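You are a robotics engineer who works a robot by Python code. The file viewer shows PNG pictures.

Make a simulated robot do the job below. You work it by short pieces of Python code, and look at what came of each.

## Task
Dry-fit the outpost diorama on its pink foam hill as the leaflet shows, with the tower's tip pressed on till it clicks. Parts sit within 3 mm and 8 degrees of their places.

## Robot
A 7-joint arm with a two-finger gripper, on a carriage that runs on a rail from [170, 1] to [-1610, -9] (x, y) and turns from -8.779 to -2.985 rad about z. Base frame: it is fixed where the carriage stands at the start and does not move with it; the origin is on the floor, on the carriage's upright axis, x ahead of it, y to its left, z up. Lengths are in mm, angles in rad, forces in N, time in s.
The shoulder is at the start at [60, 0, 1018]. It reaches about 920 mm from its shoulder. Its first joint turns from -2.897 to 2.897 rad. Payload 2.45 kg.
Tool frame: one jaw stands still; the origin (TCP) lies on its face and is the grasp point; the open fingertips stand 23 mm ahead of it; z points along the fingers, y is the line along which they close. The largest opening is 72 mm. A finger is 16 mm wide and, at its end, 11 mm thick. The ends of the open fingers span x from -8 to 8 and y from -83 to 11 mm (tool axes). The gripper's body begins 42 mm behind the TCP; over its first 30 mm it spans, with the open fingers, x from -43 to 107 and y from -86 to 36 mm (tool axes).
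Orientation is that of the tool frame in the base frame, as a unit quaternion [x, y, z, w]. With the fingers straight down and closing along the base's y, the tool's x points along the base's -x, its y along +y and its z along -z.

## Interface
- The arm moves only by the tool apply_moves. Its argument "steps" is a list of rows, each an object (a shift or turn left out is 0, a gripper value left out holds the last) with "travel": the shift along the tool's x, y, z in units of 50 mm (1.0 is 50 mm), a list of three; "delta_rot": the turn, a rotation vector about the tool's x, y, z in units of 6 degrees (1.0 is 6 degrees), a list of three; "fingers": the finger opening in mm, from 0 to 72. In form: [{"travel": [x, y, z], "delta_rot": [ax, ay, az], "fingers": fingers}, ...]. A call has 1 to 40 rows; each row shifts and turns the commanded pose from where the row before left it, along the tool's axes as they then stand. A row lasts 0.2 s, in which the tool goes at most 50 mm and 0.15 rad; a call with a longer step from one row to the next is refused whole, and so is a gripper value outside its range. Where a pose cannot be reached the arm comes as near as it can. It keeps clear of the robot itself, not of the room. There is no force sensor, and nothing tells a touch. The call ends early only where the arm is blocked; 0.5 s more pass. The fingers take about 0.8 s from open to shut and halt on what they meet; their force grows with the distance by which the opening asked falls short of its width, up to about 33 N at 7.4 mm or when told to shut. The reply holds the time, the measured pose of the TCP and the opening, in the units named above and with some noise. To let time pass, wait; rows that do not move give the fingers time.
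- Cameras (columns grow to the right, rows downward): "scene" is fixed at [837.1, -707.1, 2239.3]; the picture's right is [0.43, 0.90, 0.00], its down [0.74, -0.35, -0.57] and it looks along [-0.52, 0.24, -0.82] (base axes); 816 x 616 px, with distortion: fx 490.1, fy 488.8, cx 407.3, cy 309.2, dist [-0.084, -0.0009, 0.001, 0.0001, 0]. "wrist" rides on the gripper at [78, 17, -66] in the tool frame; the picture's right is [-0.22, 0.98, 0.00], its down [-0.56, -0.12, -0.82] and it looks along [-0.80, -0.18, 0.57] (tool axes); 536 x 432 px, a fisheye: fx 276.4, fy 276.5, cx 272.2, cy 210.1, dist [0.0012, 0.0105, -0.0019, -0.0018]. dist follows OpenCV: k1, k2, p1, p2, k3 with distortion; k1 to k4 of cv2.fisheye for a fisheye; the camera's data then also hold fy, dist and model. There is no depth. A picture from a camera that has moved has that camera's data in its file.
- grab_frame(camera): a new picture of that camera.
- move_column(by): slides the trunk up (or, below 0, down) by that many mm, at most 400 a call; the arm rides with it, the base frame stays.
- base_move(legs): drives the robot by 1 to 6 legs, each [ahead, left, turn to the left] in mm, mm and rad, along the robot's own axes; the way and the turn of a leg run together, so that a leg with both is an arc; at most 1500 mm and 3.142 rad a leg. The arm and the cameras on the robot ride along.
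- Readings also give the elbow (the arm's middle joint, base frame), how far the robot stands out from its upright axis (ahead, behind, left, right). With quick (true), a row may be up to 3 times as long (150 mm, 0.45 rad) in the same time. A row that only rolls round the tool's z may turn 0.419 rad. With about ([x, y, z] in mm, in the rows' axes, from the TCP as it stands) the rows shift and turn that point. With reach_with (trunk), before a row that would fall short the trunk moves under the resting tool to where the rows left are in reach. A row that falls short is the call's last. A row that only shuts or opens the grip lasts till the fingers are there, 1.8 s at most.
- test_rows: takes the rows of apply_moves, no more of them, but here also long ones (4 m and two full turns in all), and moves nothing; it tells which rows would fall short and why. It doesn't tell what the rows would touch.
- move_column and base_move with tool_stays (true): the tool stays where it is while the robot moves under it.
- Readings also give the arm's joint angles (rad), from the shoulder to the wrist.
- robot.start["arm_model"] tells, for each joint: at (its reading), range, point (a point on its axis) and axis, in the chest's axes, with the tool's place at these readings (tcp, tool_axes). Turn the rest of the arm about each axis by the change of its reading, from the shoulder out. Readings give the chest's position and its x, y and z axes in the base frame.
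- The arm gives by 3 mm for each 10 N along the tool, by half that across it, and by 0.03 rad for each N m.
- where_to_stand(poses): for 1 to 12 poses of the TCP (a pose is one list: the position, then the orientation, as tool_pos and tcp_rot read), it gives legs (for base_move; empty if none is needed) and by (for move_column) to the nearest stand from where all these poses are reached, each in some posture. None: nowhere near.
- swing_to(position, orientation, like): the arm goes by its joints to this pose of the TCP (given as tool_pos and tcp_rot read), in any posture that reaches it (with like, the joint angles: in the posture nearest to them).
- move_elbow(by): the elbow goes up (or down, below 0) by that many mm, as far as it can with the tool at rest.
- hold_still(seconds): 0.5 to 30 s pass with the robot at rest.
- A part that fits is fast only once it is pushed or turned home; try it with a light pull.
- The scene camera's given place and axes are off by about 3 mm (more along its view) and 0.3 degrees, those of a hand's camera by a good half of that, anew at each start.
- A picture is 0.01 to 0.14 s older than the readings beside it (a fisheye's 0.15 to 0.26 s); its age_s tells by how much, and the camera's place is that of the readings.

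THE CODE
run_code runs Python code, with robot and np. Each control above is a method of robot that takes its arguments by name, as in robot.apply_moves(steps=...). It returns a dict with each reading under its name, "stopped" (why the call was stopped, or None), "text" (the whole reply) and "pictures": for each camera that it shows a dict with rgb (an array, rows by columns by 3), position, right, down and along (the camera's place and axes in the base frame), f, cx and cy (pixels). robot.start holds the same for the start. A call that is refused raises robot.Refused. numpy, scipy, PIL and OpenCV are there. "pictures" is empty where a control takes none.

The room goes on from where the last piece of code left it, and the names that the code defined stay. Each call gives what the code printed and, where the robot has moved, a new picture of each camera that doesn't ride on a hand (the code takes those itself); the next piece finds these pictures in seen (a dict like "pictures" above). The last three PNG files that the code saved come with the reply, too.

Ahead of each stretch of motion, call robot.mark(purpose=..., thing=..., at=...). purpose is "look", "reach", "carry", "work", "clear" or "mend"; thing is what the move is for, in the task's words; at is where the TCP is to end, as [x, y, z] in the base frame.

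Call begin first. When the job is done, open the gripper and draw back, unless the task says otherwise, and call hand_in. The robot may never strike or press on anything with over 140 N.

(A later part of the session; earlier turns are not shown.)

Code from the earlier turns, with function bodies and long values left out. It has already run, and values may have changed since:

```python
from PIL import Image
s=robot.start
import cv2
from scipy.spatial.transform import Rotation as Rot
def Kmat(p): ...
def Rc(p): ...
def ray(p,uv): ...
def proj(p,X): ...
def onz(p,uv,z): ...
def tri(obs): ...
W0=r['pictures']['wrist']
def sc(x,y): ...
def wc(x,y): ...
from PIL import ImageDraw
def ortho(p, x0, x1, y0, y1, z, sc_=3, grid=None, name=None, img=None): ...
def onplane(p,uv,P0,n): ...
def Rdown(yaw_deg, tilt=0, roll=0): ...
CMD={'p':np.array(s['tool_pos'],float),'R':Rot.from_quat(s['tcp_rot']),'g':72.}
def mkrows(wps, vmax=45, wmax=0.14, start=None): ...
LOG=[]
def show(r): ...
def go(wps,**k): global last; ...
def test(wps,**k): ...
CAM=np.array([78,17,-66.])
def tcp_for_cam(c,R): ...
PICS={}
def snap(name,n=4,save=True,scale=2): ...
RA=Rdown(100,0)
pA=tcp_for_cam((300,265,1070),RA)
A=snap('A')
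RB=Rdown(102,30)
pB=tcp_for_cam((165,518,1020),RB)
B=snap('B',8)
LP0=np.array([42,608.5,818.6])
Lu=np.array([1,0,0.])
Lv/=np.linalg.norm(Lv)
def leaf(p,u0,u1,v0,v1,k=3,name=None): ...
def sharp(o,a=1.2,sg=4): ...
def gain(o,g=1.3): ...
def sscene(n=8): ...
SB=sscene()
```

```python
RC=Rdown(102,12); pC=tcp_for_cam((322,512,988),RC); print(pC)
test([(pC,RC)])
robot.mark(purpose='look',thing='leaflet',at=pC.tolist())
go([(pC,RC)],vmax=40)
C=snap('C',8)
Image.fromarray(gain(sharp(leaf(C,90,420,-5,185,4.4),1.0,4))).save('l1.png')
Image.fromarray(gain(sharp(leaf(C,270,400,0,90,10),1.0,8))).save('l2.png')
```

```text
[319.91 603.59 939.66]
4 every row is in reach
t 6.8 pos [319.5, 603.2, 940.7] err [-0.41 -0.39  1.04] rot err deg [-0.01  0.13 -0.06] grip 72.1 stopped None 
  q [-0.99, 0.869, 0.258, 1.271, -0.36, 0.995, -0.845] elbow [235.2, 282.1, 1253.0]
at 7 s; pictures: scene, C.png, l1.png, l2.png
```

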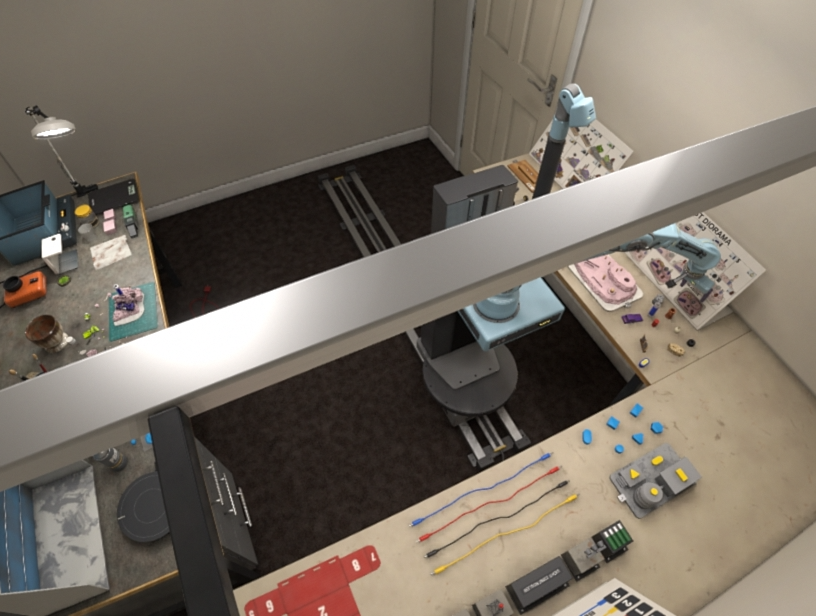

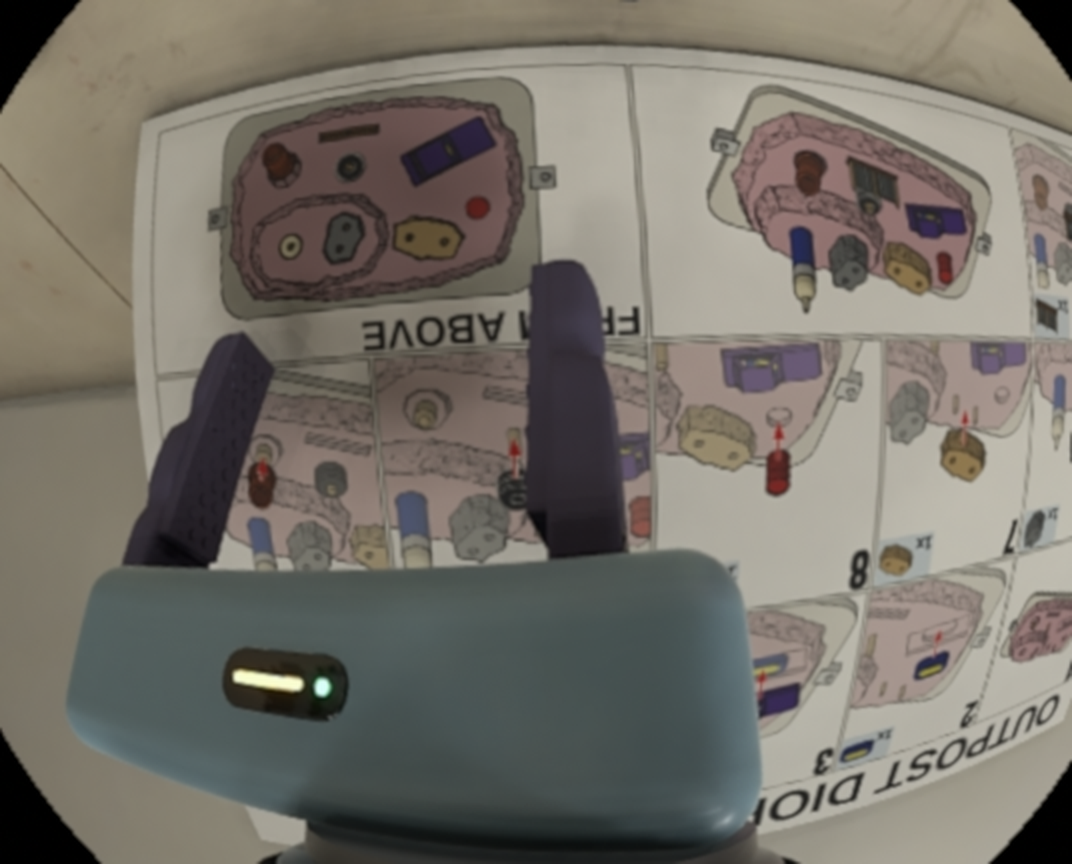

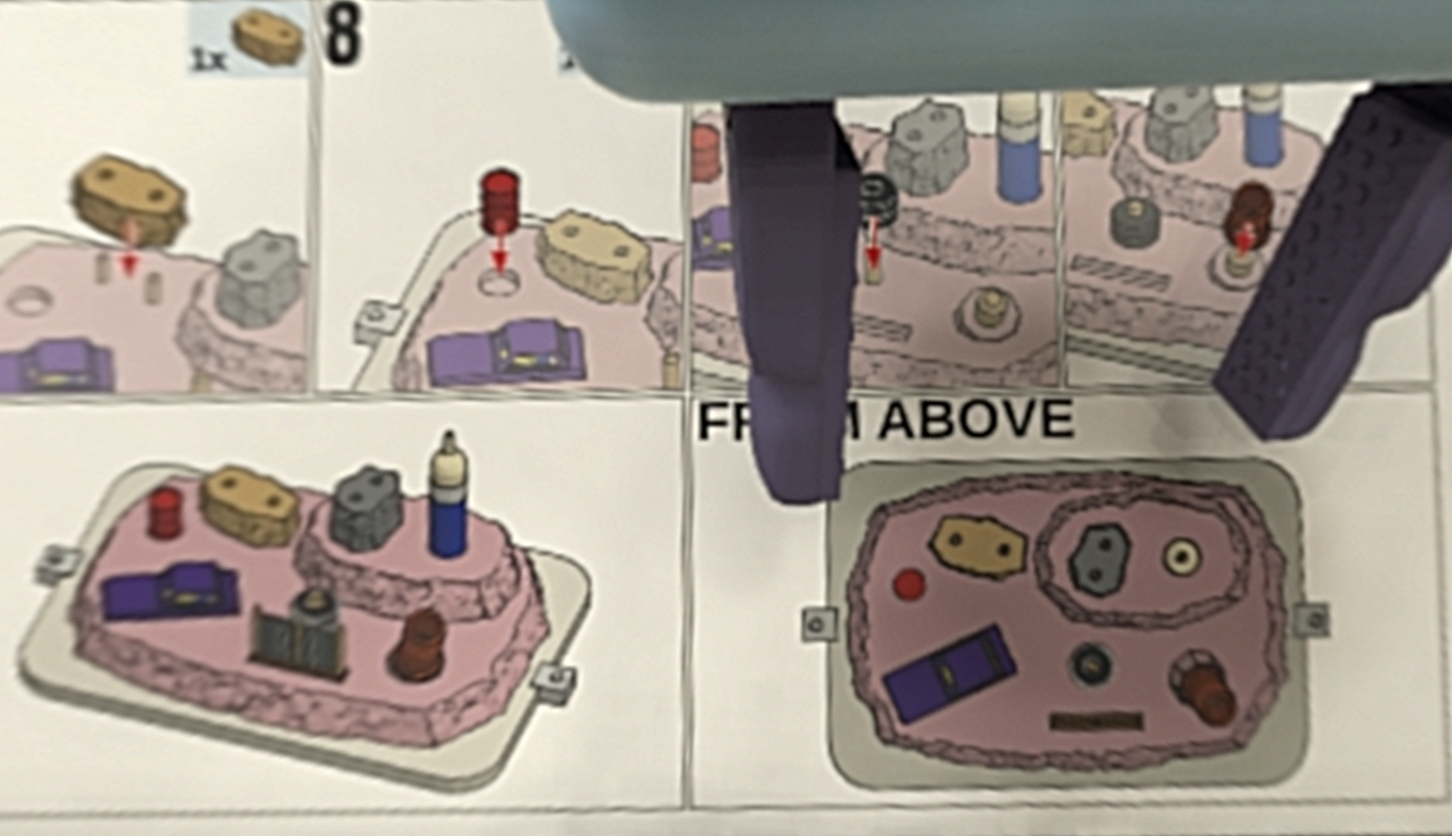

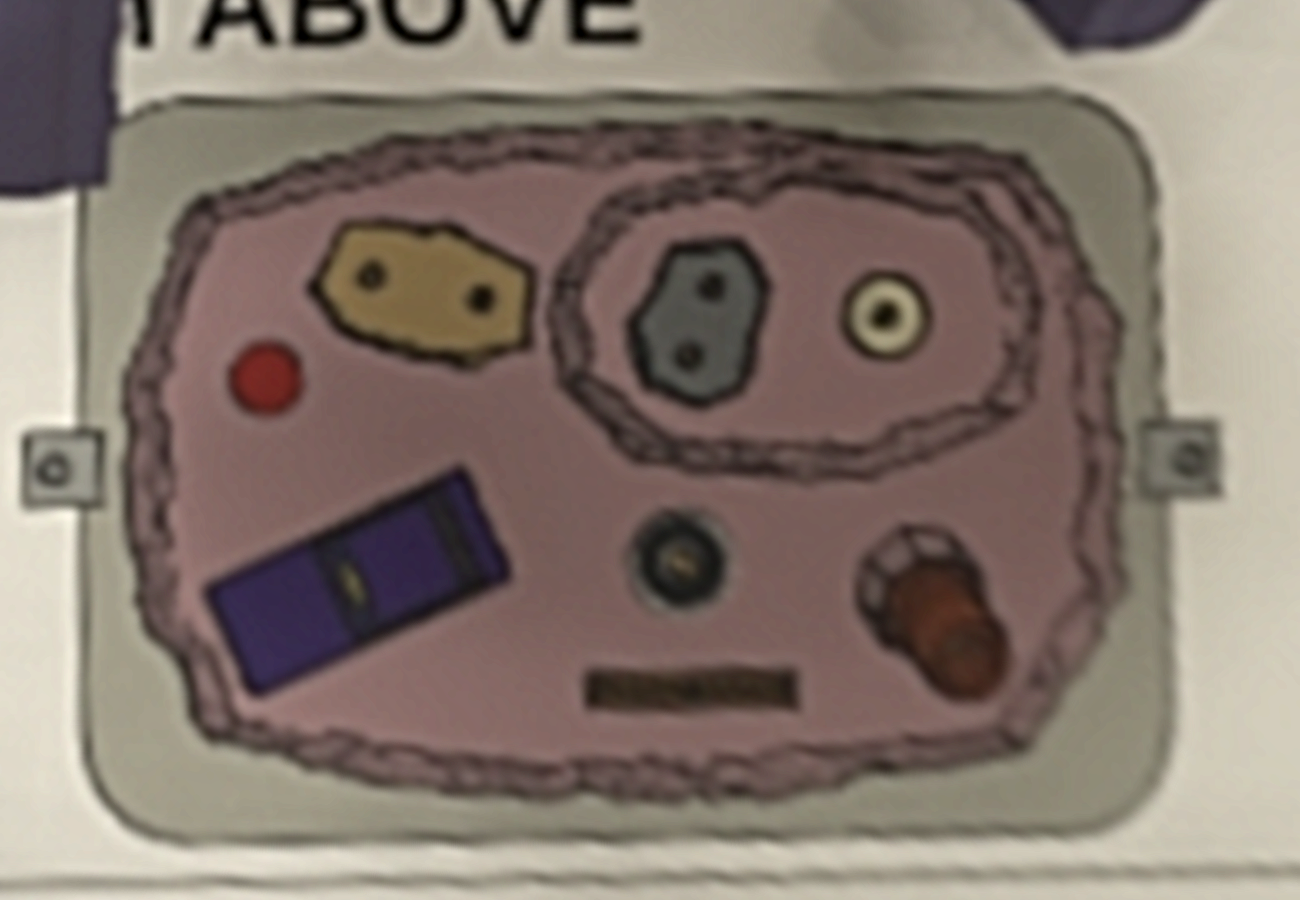

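```python
def toolpose(p):
    return p['cmd']['p'],p['cmd']['R']
def crop(p,cx,cy,hw,hh=None,k=6,name=None,pts=None,lines=None,g=1.25,rot=False,ticks=True,sh=0.8):
    hh=hh or hw
    x0=int(round(cx-hw));y0=int(round(cy-hh));w=int(2*hw);h=int(2*hh)
    M=np.array([[1/k,0,x0+.5/k-.5],[0,1/k,y0+.5/k-.5]])
    o=cv2.warpAffine(p['rgb'],M,(w*k,h*k),flags=cv2.INTER_CUBIC|cv2.WARP_INVERSE_MAP)
    o=gain(sharp(o,sh,k*1.0),g)
    im=Image.fromarray(o);d=ImageDraw.Draw(im,'RGBA')
    T=lambda uv:((uv[0]-x0+.5)*k-.5,(uv[1]-y0+.5)*k-.5)
    if ticks:
        st=10 if k>=5 else 20
        for x in range((x0//st+1)*st,x0+w,st):
            X=T((x,0))[0]; d.line([(X,0),(X,8)],fill=(255,0,0,255)); d.text((X+2,8),str(x),fill=(255,0,0,255))
        for y in range((y0//st+1)*st,y0+h,st):
            Y=T((0,y))[1]; d.line([(0,Y),(8,Y)],fill=(255,0,0,255)); d.text((10,Y-5),str(y),fill=(255,0,0,255))
    if pts is not None:
        for uv in pts:
            X,Y=T(uv); d.ellipse([X-2,Y-2,X+2,Y+2],fill=(0,255,0,255))
    if lines is not None:
        for i,L in enumerate(lines):
            d.line([T(uv) for uv in L],fill=[(0,255,0,200),(0,255,255,200),(255,255,0,200)][i%3],width=1)
    if name: im.save(name)
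    return im
# camera in tool frame, from a picture + reading
Rm=Rot.from_quat(last['tcp_rot']); print(Rm.inv().apply(C['position']-np.array(last['tool_pos'])), Rm.inv().as_matrix()@Rc(C))
Rm0=Rot.from_quat(s['tcp_rot']); print(Rm0.inv().apply(W0['position']-np.array(s['tool_pos'])), Rm0.inv().as_matrix()@Rc(W0))
def box(y0,y1,z): return [[-8,y0,z],[8,y0,z],[8,y1,z],[-8,y1,z],[-8,y0,z]]
Ls=[proj(C,np.array(last['tool_pos'])+Rm.apply(b)) for b in (box(0,11,23),box(0,11,0),box(-83,-72,23),box(-83,-72,0))]
crop(C,200,200,150,95,4,'c.png',lines=Ls,g=1.8)
ortho(A,-20,300,330,580,851,4.5,50,'o1.png');
ortho(A,260,540,310,600,816,4,50,'o2.png');
```

```text
[ 78.24  15.71 -65.8 ] [[-0.22 -0.56 -0.8 ]
 [ 0.98 -0.12 -0.18]
 [ 0.   -0.82  0.57]]
[ 77.4  17.8 -66.4] [[-0.22 -0.56 -0.8 ]
 [ 0.98 -0.13 -0.18]
 [-0.   -0.82  0.57]]
at 7 s; pictures: c.png, o1.png, o2.png
```

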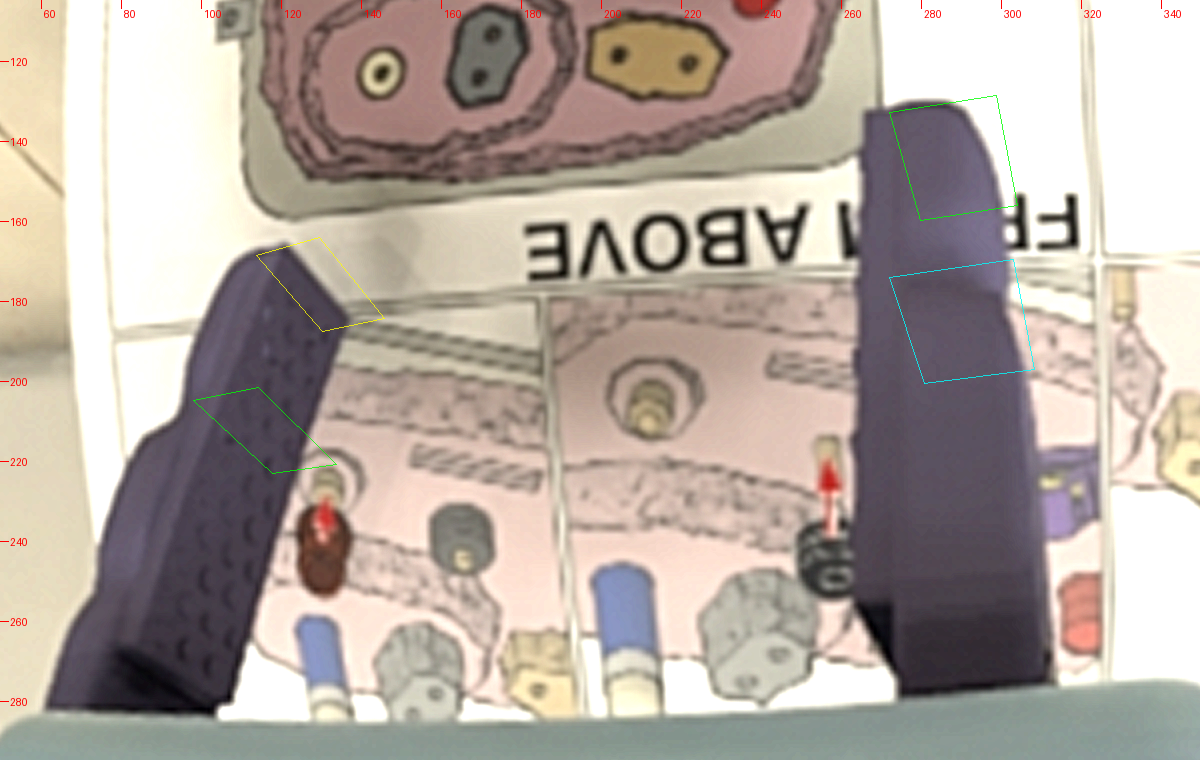

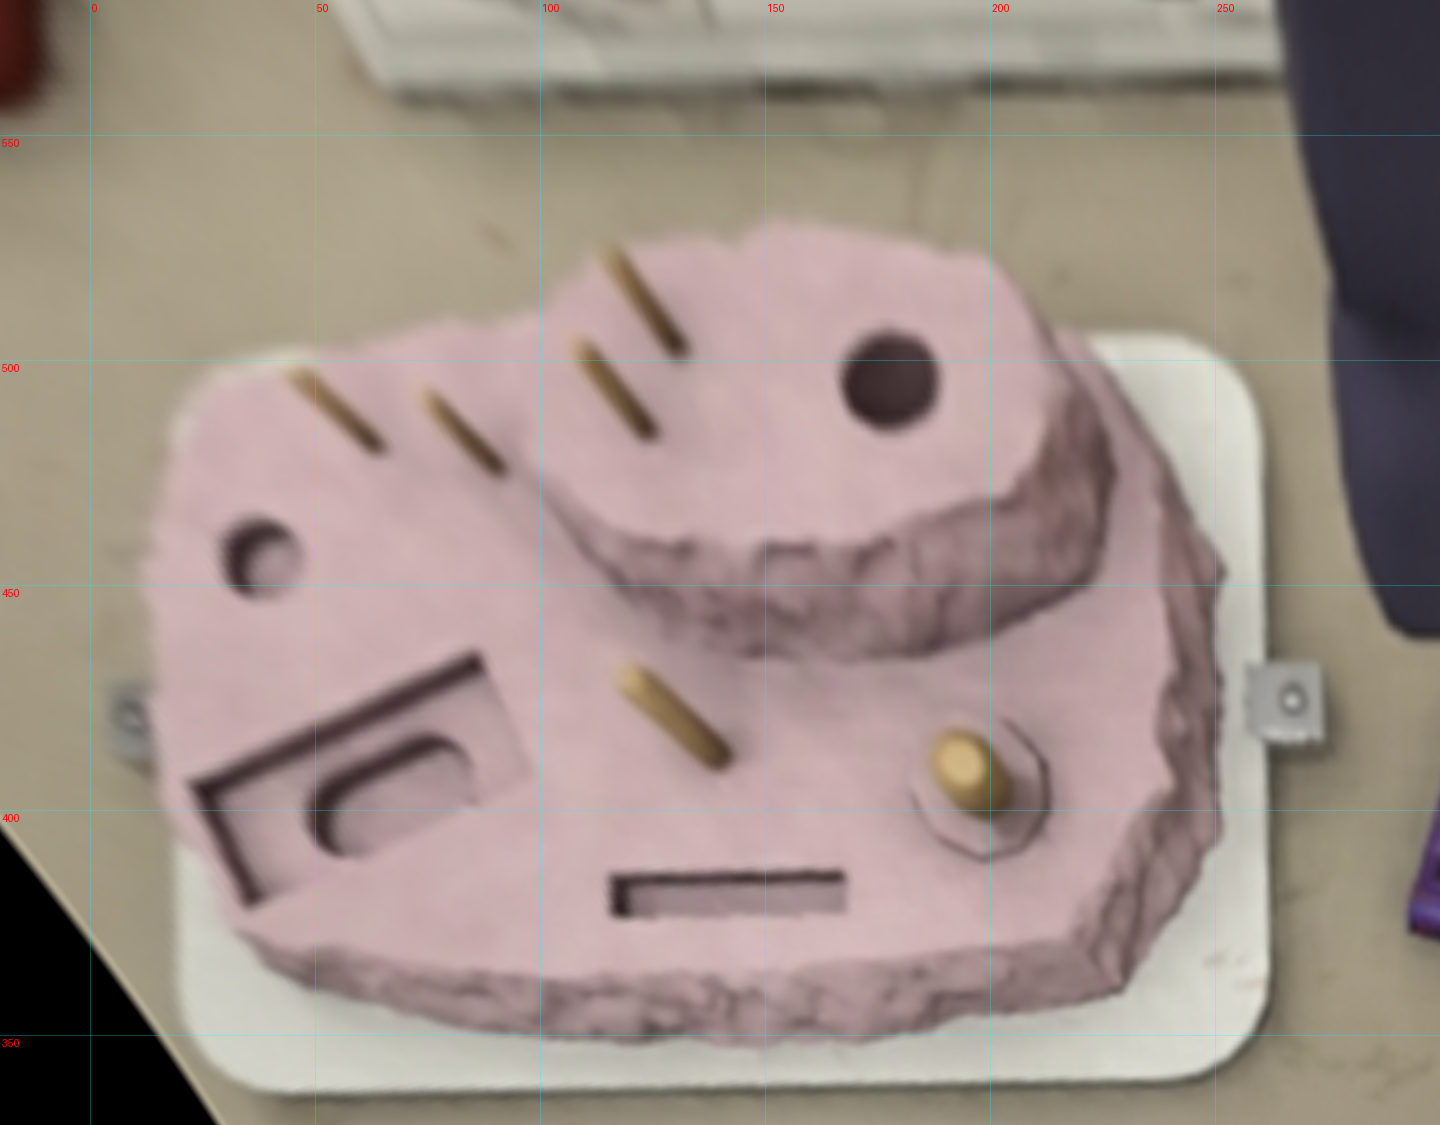

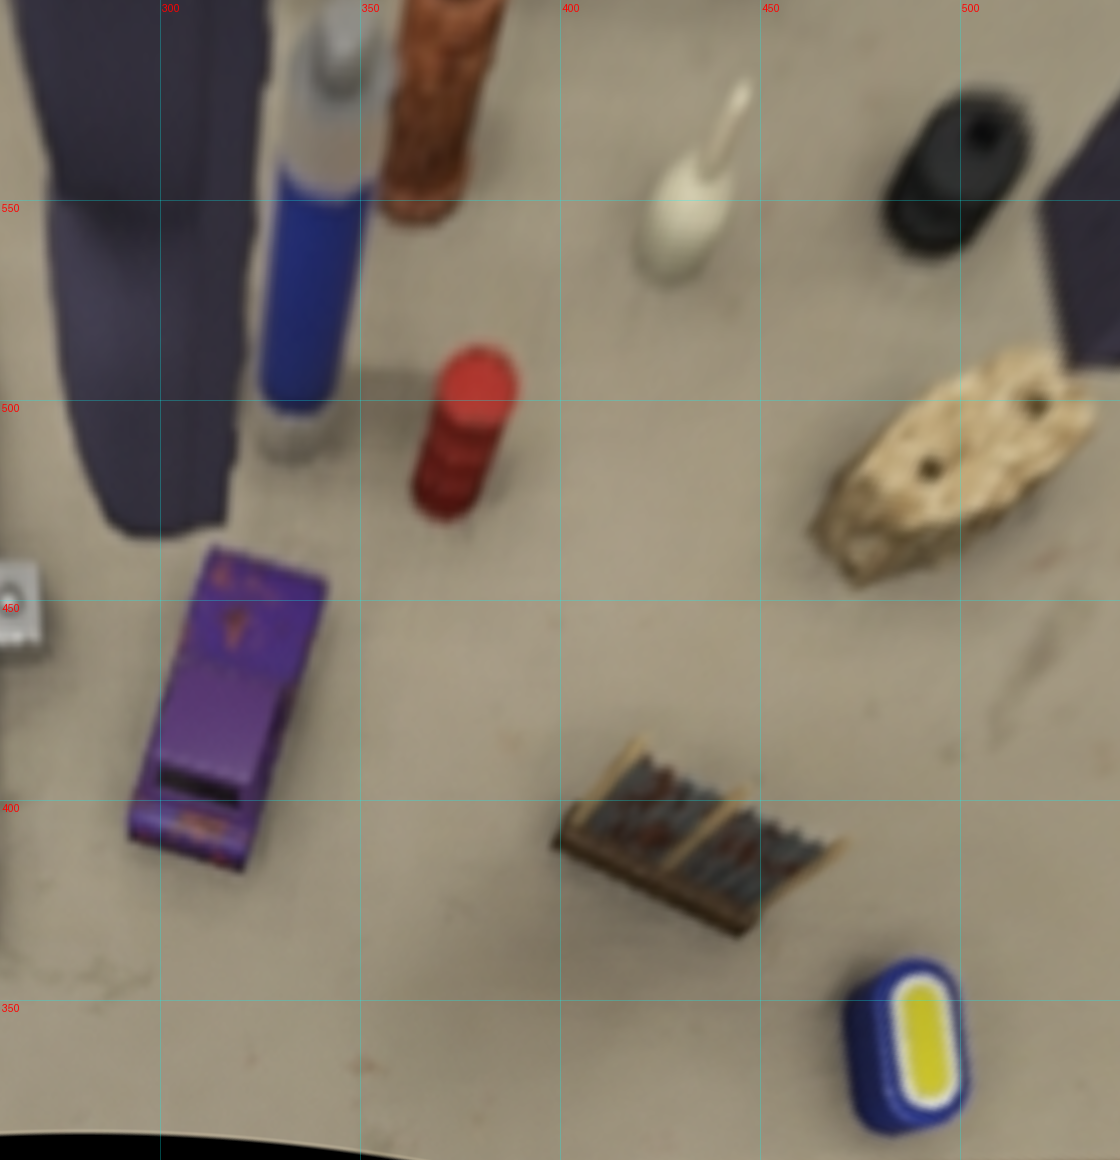

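```python
rs=[robot.grab_frame(camera='wrist') for _ in range(12)]
print(rs[0].keys()); print(rs[0]['text'])
for q in rs[:6]:
    p=q['pictures']['wrist']; print(q.get('tool_pos'),q.get('tcp_rot'),p['position'],np.round(p['along'],4).tolist(),q.get('joint angles'))
print(CMD['p'],CMD['R'].as_quat())
print(np.std([q['pictures']['wrist']['rgb'].astype(float) for q in rs],0).mean())
```

```text
dict_keys(['stopped', 'text', 'taken', 'pictures'])
taken
None None [322.9 511.7 988.8] [-0.0132, 0.919, -0.394] None
None None [322.9 511.7 988.8] [-0.0132, 0.919, -0.394] None
None None [322.9 511.7 988.8] [-0.0132, 0.919, -0.394] None
None None [322.9 511.7 988.8] [-0.0132, 0.919, -0.394] None
None None [322.9 511.7 988.8] [-0.0132, 0.919, -0.394] None
None None [322.9 511.7 988.8] [-0.0132, 0.919, -0.394] None
[319.91 603.59 939.66] [-0.77  0.63  0.08  0.07]
5.179040462102547
at 7 s; pictures: none, as the robot has not moved
```

```python
np.set_printoptions(precision=3,suppress=True,linewidth=150)
reads=[(s,W0),(LOG[0][1],A),(LOG[1][1],B),(LOG[2][1],C)]
for rd,p in reads:
    Rm=Rot.from_quat(rd['tcp_rot']); print(Rm.inv().apply(p['position']-np.array(rd['tool_pos'])), np.degrees((Rm.inv()*Rot.from_matrix(Rc(p))).as_rotvec()))
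for p in (A,B,C):
    Rm=p['cmd']['R']; print('cmd',Rm.inv().apply(p['position']-p['cmd']['p']), np.degrees((Rm.inv()*Rot.from_matrix(Rc(p))).as_rotvec()))
RCT=Rot.concatenate([Rot.from_quat(rd['tcp_rot']).inv()*Rot.from_matrix(Rc(p)) for rd,p in reads]).mean()
print(RCT.as_matrix())
def toolcam(p,t=CAM,R=None):
    q=dict(p); M=(R or RCT).as_matrix(); q['position']=np.array(t,float); q['right'],q['down'],q['along']=M[:,0],M[:,1],M[:,2]; return q
C=snap('C',24,save=False)
Ct=toolcam(C)
Ls=[proj(Ct,b) for b in (box(0,11,23),box(0,11,0),box(-83.1,-72.1,23),box(-83.1,-72.1,0))]
crop(C,282,160,35,45,12,'c1.png',lines=Ls,g=2.0); crop(C,115,195,35,45,12,'c2.png',lines=Ls,g=2.0);
```

```text
[ 77.4  17.8 -66.4] [-39.094 -48.702  93.703]
[ 79.939  18.13  -67.372] [-39.041 -48.9    93.645]
[ 76.126  16.341 -66.674] [-39.031 -48.703  93.669]
[ 78.238  15.712 -65.798] [-39.103 -48.816  93.588]
cmd [ 77.693  18.164 -66.6  ] [-38.805 -48.736  93.608]
cmd [ 75.27   16.068 -65.809] [-38.938 -48.805  93.763]
cmd [ 78.304  16.182 -66.882] [-39.172 -48.782  93.724]
[[-0.217 -0.56  -0.8  ]
 [ 0.976 -0.124 -0.178]
 [ 0.001 -0.819  0.574]]
at 7 s; pictures: c1.png, c2.png
```

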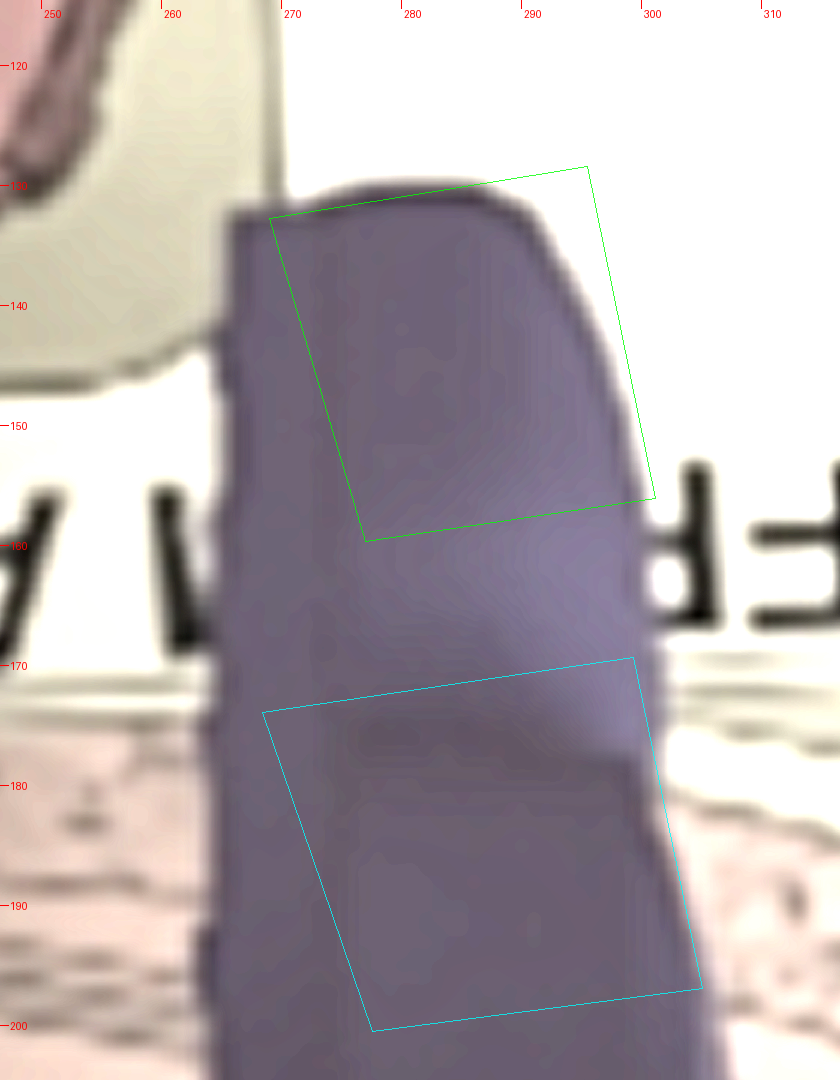

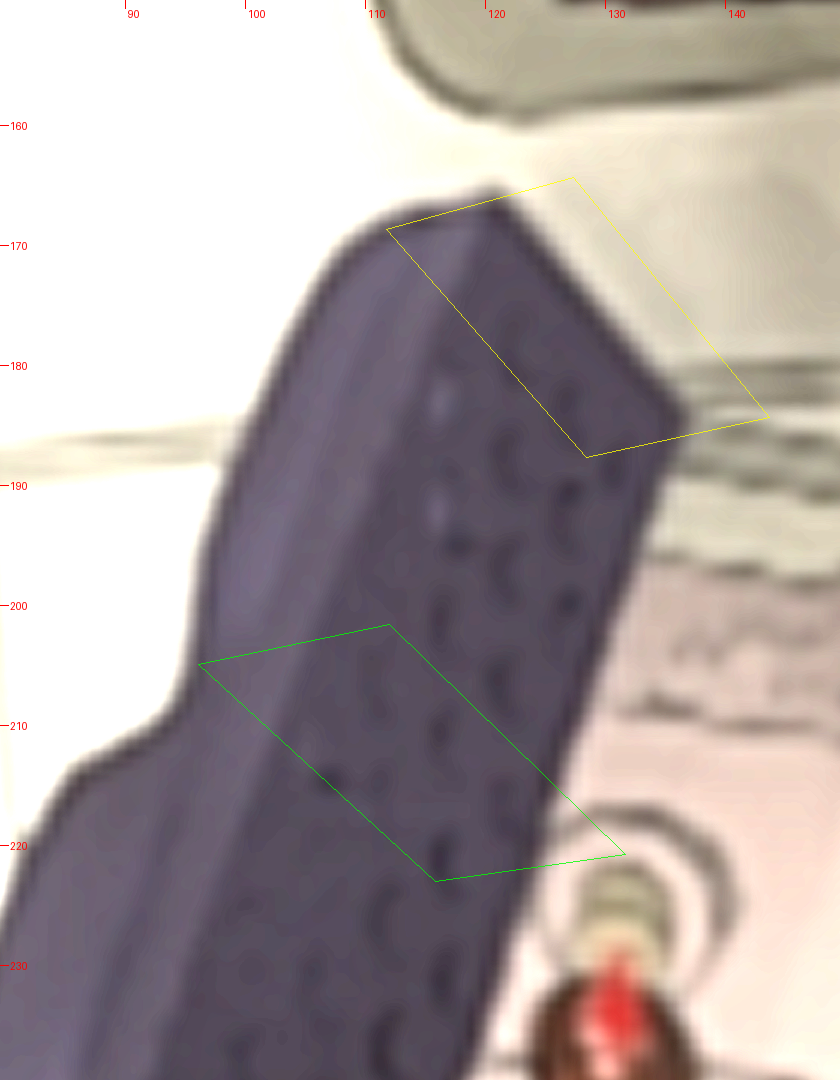

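```python
from scipy.optimize import least_squares
# mask of the robot's own hand in the wrist picture (open fingers)
HM=np.full((432,536),255,np.uint8)
cv2.fillPoly(HM,[np.array([[260,126],[298,124],[312,200],[318,270],[368,272],[385,300],[388,432],[20,432],[28,345],[42,280],[58,278],[72,225],[95,185],[108,160],[124,160],[142,184],[114,280],[268,276],[258,256]])],0)
yy,xx=np.mgrid[:432,:536]; HM[np.hypot(xx-272,yy-210)>292]=0; HM[:3]=0;HM[-3:]=0;HM[:,:3]=0;HM[:,-3:]=0
def planemap(p,P0,U_,V_,u0,u1,v0,v1,k):
    us=np.arange(u0,u1,1/k); vs=np.arange(v0,v1,1/k); U,V=np.meshgrid(us,vs)
    X=np.array(P0)+U.reshape(-1,1)*U_+V.reshape(-1,1)*V_
    uv=proj(p,X).astype(np.float32).reshape(U.shape+(2,))
    g=cv2.remap(cv2.cvtColor(p['rgb'],cv2.COLOR_RGB2GRAY).astype(np.float32),uv[...,0],uv[...,1],cv2.INTER_CUBIC)
    m=cv2.remap(p.get('mask',HM) if p['model']=='fisheye' else np.full(p['rgb'].shape[:2],255,np.uint8),uv[...,0],uv[...,1],cv2.INTER_NEAREST)
    return g,m,uv
def matchplane(p1,p2,P0,U_,V_,rng,k=2,hw=18,sr=16,blur=1.5,thr=0.9,maxn=150,mind=16):
    g1,m1,uv1=planemap(p1,P0,U_,V_,*rng,k); g2,m2,uv2=planemap(p2,P0,U_,V_,*rng,k)
    g1=cv2.GaussianBlur(g1,(0,0),blur);g2=cv2.GaussianBlur(g2,(0,0),blur)
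    m=cv2.erode(np.minimum(m1,m2),np.ones((2*hw+9,2*hw+9),np.uint8))
    b=hw+sr+1; m[:b]=0;m[-b:]=0;m[:,:b]=0;m[:,-b:]=0
    c=cv2.goodFeaturesToTrack(g1,maxn,0.03,mind,mask=m,blockSize=hw)
    out=[]
    if c is None: return np.zeros((0,6))
    for x,y in c.reshape(-1,2).astype(int):
        t=g1[y-hw:y+hw+1,x-hw:x+hw+1]; w=g2[y-hw-sr:y+hw+sr+1,x-hw-sr:x+hw+sr+1]
        cc=cv2.matchTemplate(w,t,cv2.TM_CCOEFF_NORMED); _,mx,_,(i,j)=cv2.minMaxLoc(cc)
        if mx<thr or i in(0,2*sr) or j in(0,2*sr): continue
        gx=(cc[j,i+1]-cc[j,i-1])/2;gy=(cc[j+1,i]-cc[j-1,i])/2
        H=np.array([[cc[j,i+1]+cc[j,i-1]-2*mx,(cc[j+1,i+1]+cc[j-1,i-1]-cc[j+1,i-1]-cc[j-1,i+1])/4],[0,cc[j+1,i]+cc[j-1,i]-2*mx]]);H[1,0]=H[0,1]
        d=-np.linalg.solve(H,[gx,gy])
        if np.abs(d).max()>1.2: continue
        X=x+i-sr+d[0];Y=y+j-sr+d[1]
        q=[cv2.getRectSubPix(np.ascontiguousarray(uv2[...,a]),(1,1),(float(X),float(Y)))[0,0] for a in(0,1)]
        out.append([*uv1[y,x],*q,(X-x)/k,(Y-y)/k])
    return np.array(out).reshape(-1,6)
MT=[]
for a,b,bl in(('B','C',1.5),('A','B',2.5),('A','C',2.5)):
    m=matchplane(PICS[a],PICS[b],LP0,Lu,Lv,(-15,430,-15,310),blur=bl,hw=22); print(a,b,len(m),m[:,4:].mean(0),m[:,4:].std(0)); MT.append((a,b,m,'leaf'))
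def corr(p,x):
    # x: mount correction: translation in tool axes (3), rotation vector in camera axes, deg (3)
    R=Rot.from_matrix(Rc(p)); Rt=R*RCT.inv(); q=dict(p); q['position']=p['position']+Rt.apply(x[:3])
    M=(R*Rot.from_rotvec(np.radians(x[3:6]))).as_matrix(); q['right'],q['down'],q['along']=M[:,0],M[:,1],M[:,2]; return q
def resid(x,prior=True):
    n=Rot.from_euler('xz',x[6:8],degrees=True).apply(np.cross(Lu,Lv)); P0=LP0+200*Lu+150*Lv+n*x[8]; out=[]
    for a,b,m,_ in MT:
        pa,pb=corr(PICS[a],x),corr(PICS[b],x)
        out.append((proj(pa,onplane(pb,m[:,2:4],P0,n))-m[:,:2]).ravel())
    if prior: out.append(np.r_[x[:3]/1.8,x[3:6]/0.18]*0.5)
    return np.concatenate(out)
f0=least_squares(lambda y:resid(np.r_[np.zeros(6),y],False),np.zeros(3),loss='soft_l1',f_scale=.3); print(f0.x,np.sqrt(np.mean(f0.fun**2)))
f=least_squares(resid,np.zeros(9),loss='soft_l1',f_scale=.3); print(f.x,np.sqrt(np.mean(f.fun**2)),np.median(np.abs(f.fun)))
```

```text
B C 48 [-6.125  1.055] [1.063 0.153]
A B 44 [ 6.298 -0.802] [0.364 0.907]
A C 71 [-0.    -2.392] [3.8   2.342]
[-1.325  0.245  6.442] 1.6773279018546956
[-7.216 -5.282  3.453 -0.393 -0.322  0.92  -1.714 -0.068 -2.629] 0.48507295644323317 0.2904811760182895
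at 7 s; pictures: none, as the robot has not moved
```

```python
def corrw(p,d,intr=None):
    # world-frame correction: translation, rotation (deg) about camera centre
    q=dict(p); q['position']=p['position']+d[:3]; M=Rot.from_rotvec(np.radians(d[3:6])).as_matrix()@Rc(p); q['right'],q['down'],q['along']=M[:,0],M[:,1],M[:,2]
    if intr is not None:
        q['f']=p['f']*(1+intr[0]/100);q['fy']=p['fy']*(1+intr[0]/100);q['cx']=p['cx']+intr[1];q['cy']=p['cy']+intr[2]; q['dist']=p['dist']+np.array([intr[3]/100,0,0,0])
    return q
def resid2(x,useI,sp=1.0,sr=0.15):
    n=Rot.from_euler('xz',x[6:8],degrees=True).apply(np.cross(Lu,Lv)); P0=LP0+200*Lu+150*Lv+n*x[8]; out=[]
    cams={k:corrw(corr(PICS[k],x),x[9+6*i:15+6*i],x[27:31]*useI) for i,k in enumerate('ABC')}
    for a,b,m,_ in MT:
        out.append((proj(cams[a],onplane(cams[b],m[:,2:4],P0,n))-m[:,:2]).ravel())
    out.append(np.r_[x[:3]/1.8,x[3:6]/0.18,(x[9:27].reshape(3,6)/[sp,sp,sp,sr,sr,sr]).ravel(),x[27:31]/[1,3,3,1]]*0.2)
    return np.concatenate(out)
for useI in(0,1):
    f=least_squares(resid2,np.zeros(31),args=(useI,),loss='soft_l1',f_scale=.5); print(f.x[:9],'\n',f.x[9:27].reshape(3,6),f.x[27:],np.sqrt(np.mean(f.fun[:-28]**2)),np.median(np.abs(f.fun[:-28])))
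for (rd,p) in reads[1:]: print(rd['tool_pos'], p['position']-(Rot.from_matrix(Rc(p))*RCT.inv()).apply(CAM), p['cmd']['p'])
```

```text
[-0.258  0.002 -0.606 -0.051 -0.053  0.096 -1.649  0.333  7.094] 
 [[ 0.469  0.221  0.583 -0.162 -0.038 -0.411]
 [-0.066 -0.715  0.377 -0.025 -0.091  0.11 ]
 [-0.401  0.476 -1.015  0.284  0.086  0.089]] [0. 0. 0. 0.] 0.13543055582527438 0.0807811378149097
[-0.256  0.003 -0.373 -0.025  0.017  0.089 -1.848 -0.025  6.779] 
 [[ 0.271  0.167  0.428 -0.123  0.008 -0.324]
 [-0.022 -0.453  0.377 -0.031 -0.124  0.162]
 [-0.249  0.281 -0.838  0.216  0.076  0.044]] [-0.216  1.699  0.324  0.035] 0.13597519892698473 0.08117027105549823
[302.8, 346.7, 1002.9] [ 302.172  344.67  1004.372] [ 303.197  344.767 1004.   ]
[161.0, 621.1, 1001.5] [ 161.335  622.469 1002.894] [ 160.723  619.887 1001.842]
[319.5, 603.2, 940.7] [320.764 603.324 940.536] [319.913 603.585 939.659]
at 7 s; pictures: none, as the robot has not moved
```

```python
crop(A,425,120,110,80,6,'c1.png',g=1.1); crop(A,185,120,115,100,5,'c2.png'); crop(SB,635,305,70,65,8,'c3.png',g=1.0);
```

```text
at 7 s; pictures: c1.png, c2.png, c3.png
```

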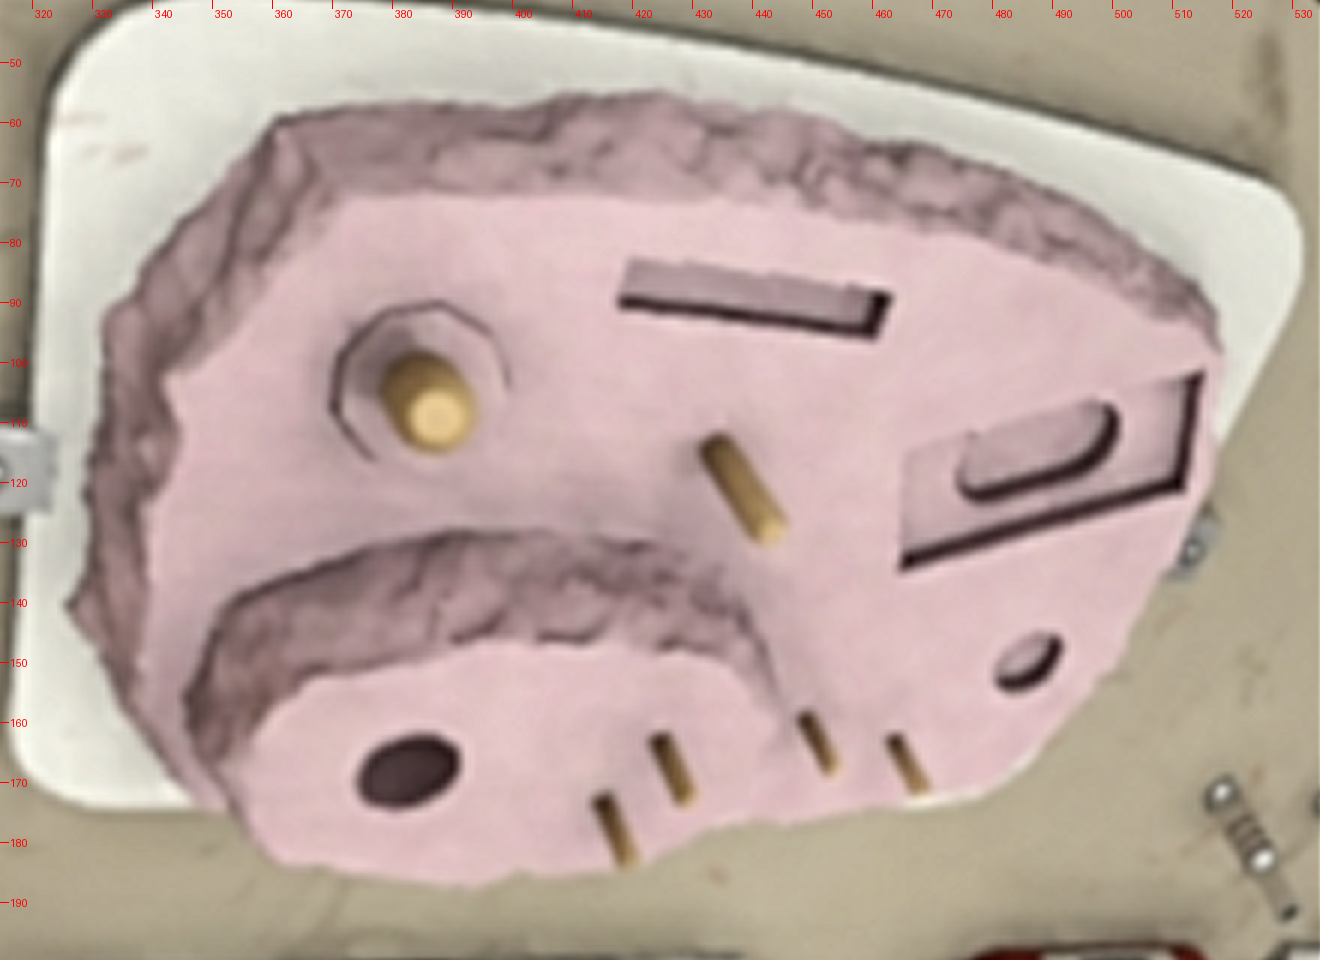

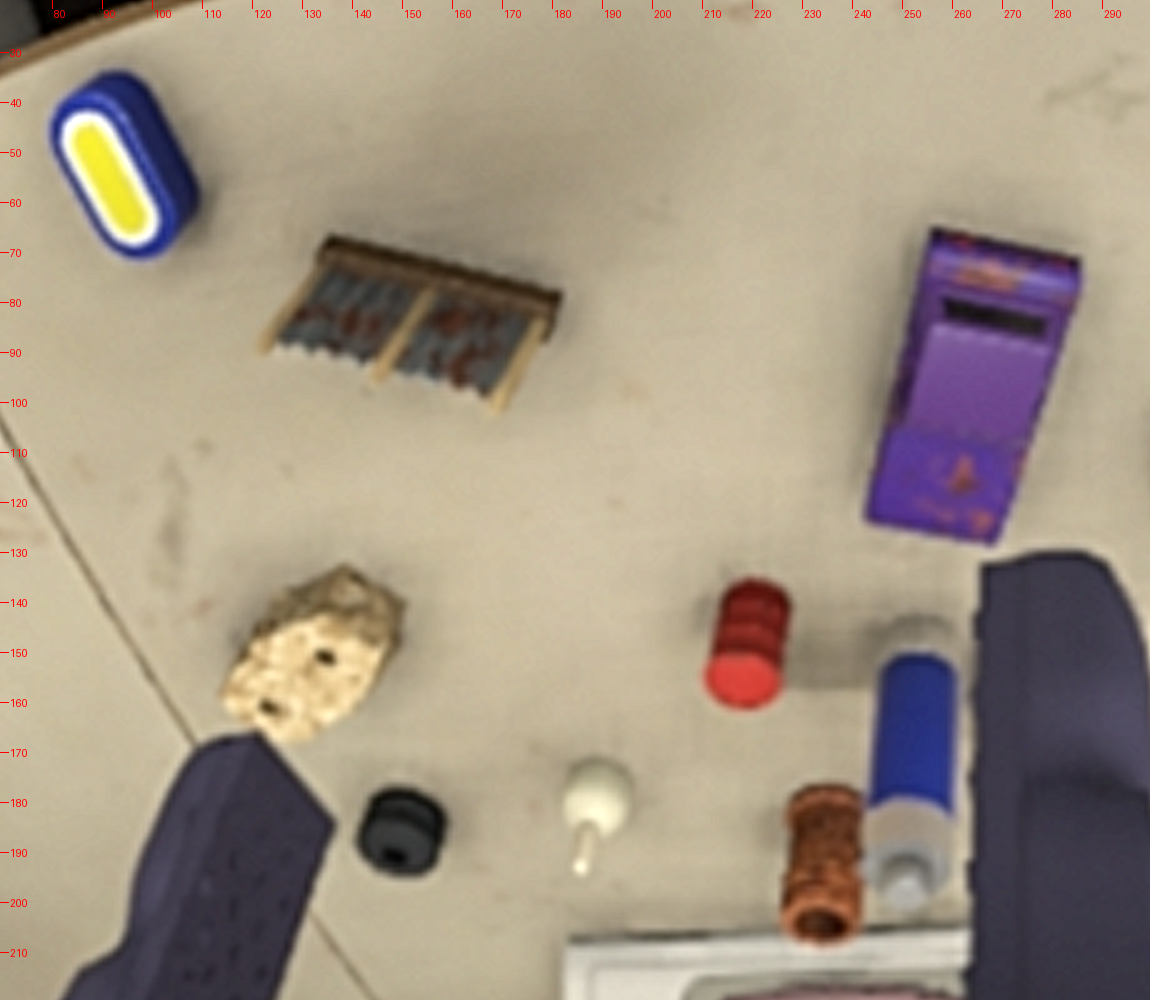

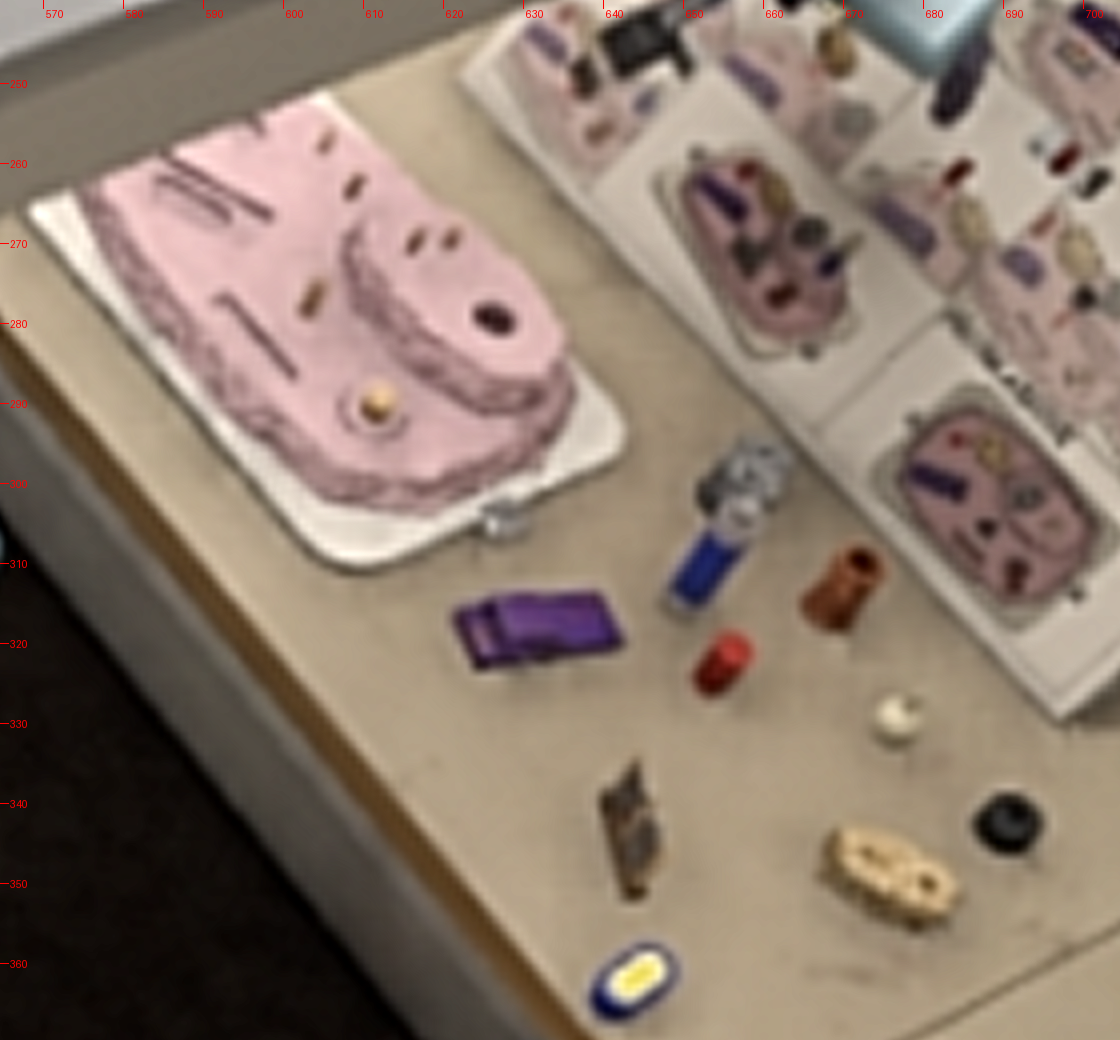

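```python
def mk(cx,cy,hw,hh,k):
    x0=int(round(cx-hw));y0=int(round(cy-hh))
    return lambda X,Y:np.array([x0+(X+.5)/k-.5,y0+(Y+.5)/k-.5])
a1=mk(425,120,110,80,6);a2=mk(185,120,115,100,5);s3=mk(635,305,70,65,8);w0=lambda x,y:np.array(wc(x,y))
for n,o in dict(hole=[(A,a1(408,772)),(SB,s3(494,319))],slantpeg_top=[(A,a1(438,414)),(SB,s3(380,400))],recess_corner=[(A,a1(901,571)),(SB,s3(274,216))],
   slot_c=[(A,a1(619,306)),(SB,s3(299,379))],lamp=[(A,a2(108,180)),(SB,s3(636,975)),(W0,w0(933,114))],barrel=[(A,a2(742,681)),(SB,s3(735,649))],pipe=[(A,a2(821,922)),(SB,s3(863,561))],
   tower=[(A,a2(906,888)),(SB,s3(743,510))],tyre=[(A,a2(394,856)),(SB,s3(1010,820))],rockh=[(A,a2(269,708)),(SB,s3(927,881))],tip=[(A,a2(581,868)),(SB,s3(914,702))],carc=[(A,a2(866,521)),(SB,s3(625,646))]).items():
    print(n,*tri(o))
```

```text
hole [193.945 468.396 876.99 ] [array([-1.55,  0.32]), array([-0.41, -0.27])]
slantpeg_top [207.039 393.499 874.77 ] [array([-1.77, -0.79]), array([-0.14, -0.45])]
recess_corner [ 95.335 427.634 860.868] [array([0.  , 0.09]), array([-0.02,  0.02])]
slot_c [174.912 379.652 860.25 ] [array([-1.57, -1.45]), array([ 0.02, -0.53])]
lamp [476.389 333.743 832.544] [array([ 1.79, -1.63]), array([ 0.15, -0.2 ]), array([0.14, 1.26])]
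barrel [371.188 477.332 842.249] [array([-0.12, -0.79]), array([ 0.2 , -0.18])]
pipe [363.756 553.67  854.404] [array([-0.43, -0.89]), array([ 0.17, -0.33])]
tower [332.556 488.812 893.522] [array([-0.9 , -1.82]), array([ 0.27, -0.56])]
tyre [489.573 538.754 834.588] [array([-0.68, -2.56]), array([ 0.75, -0.85])]
rockh [498.574 476.052 838.983] [array([-0.13, -1.02]), array([ 0.31, -0.25])]
tip [427.258 532.902 846.225] [array([-1.  , -3.09]), array([ 0.76, -1.01])]
carc [340.846 450.964 819.79 ] [array([ 0.04, -0.58]), array([ 0.17, -0.1 ])]
at 7 s; pictures: none, as the robot has not moved
```

```python
print(onz(A,[a2(88,137),a2(133,222)],831))
def ty(R): return R.apply([0,1,0])
R1=Rdown(98); cl=np.array([478.,335,0]); p1=cl+ty(R1)*13+[0,0,925]; print(p1)
test([((345,555,950),Rdown(101,9),50),(p1,R1,34)])
robot.mark(purpose='reach',thing='blue and yellow lamp',at=[465,333,846])
go([((345,555,950),Rdown(101,9),50),(p1,R1,34)])
L1=snap('L1',12)
```

```text
[[480.988 324.999 831.   ]
 [478.578 345.873 831.   ]]
[465.127 333.191 925.   ]
8 every row is in reach
t 8.9 pos [464.6, 335.0, 924.7] err [-0.527  1.809 -0.3  ] rot err deg [ 0.087 -0.075  0.113] grip 34.0 stopped None 
  q [-0.572, 0.656, 0.169, 1.74, -0.38, 0.88, -1.127] elbow [288.8, 154.9, 1314.7]
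at 9 s; pictures: scene, L1.png
```

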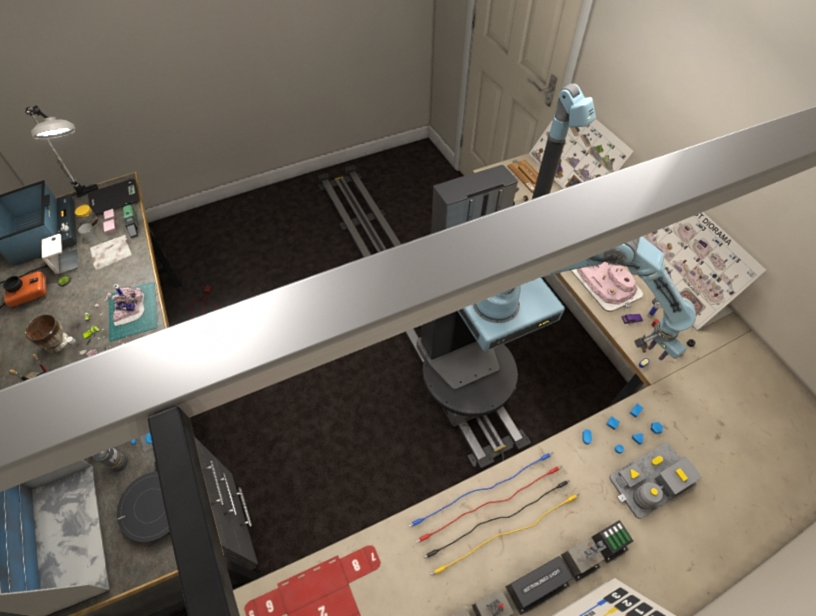

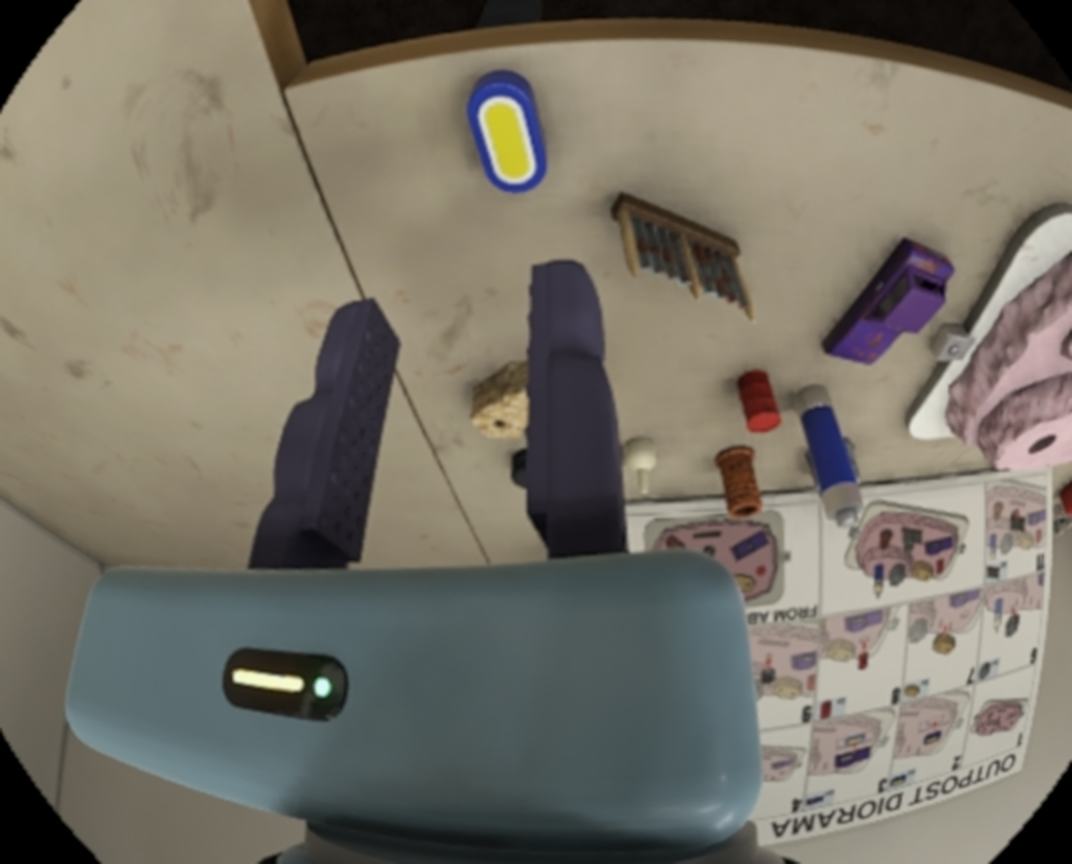

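```python
def handmask(g):
    Ct=toolcam(C,(78,18.4,-66))
    m=np.full((432,536),255,np.uint8)
    cv2.fillPoly(m,[np.array([[260,126],[298,124],[312,200],[318,270],[368,272],[385,300],[388,432],[20,432],[28,345],[42,280],[268,276],[258,256]])],0)
    P=[[x,y,z] for x in(-10,10) for (y,z) in((-g+1,26),(-g-17,26),(-g+1,-45),(-g-25,-45),(-g-22,-5))]
    cv2.fillConvexPoly(m,cv2.convexHull(proj(Ct,P).astype(np.int32)),0)
    m[np.hypot(xx-272,yy-210)>292]=0; m[:3]=0;m[-3:]=0;m[:,:3]=0;m[:,-3:]=0
    return m
L1['mask']=handmask(34)
ex,ey=np.array([1.,0,0]),np.array([0,1.,0])
m=matchplane(A,L1,(0,0,817),ex,ey,(250,620,290,620),blur=2,hw=16,thr=.8); print(np.c_[onz(A,m[:,:2],817),m[:,4:]])
ortho(L1,440,520,295,375,831,10,10,'o1.png'); ortho(A,440,520,295,375,831,10,10,'o2.png'); crop(L1,200,185,45,45,10,'c1.png',g=2);
print(tri([(A,a2(108,180)),(L1,w0(506,140))]))
```

```text
[[320.    384.5   817.     -4.896  -0.711]
 [400.5   389.    817.     -7.294   0.422]
 [339.5   453.    817.     -5.214  -1.865]
 [444.5   368.    817.     -4.208  -3.091]
 [365.5   474.    817.     -4.043  -1.844]
 [476.5   319.5   817.     -3.879  -5.097]
 [374.5   471.    817.     -3.401  -1.708]
 [385.5   509.5   817.     -5.663   1.501]
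 [370.5   545.    817.     -1.526  -2.641]
 [372.    553.    817.     -1.905  -4.128]
 [451.    373.    817.      3.782  -7.387]]
(array([477.128, 332.56 , 833.786]), [array([ 0.21, -1.93]), array([-0.54,  3.  ])])
at 9 s; pictures: o1.png, o2.png, c1.png
```

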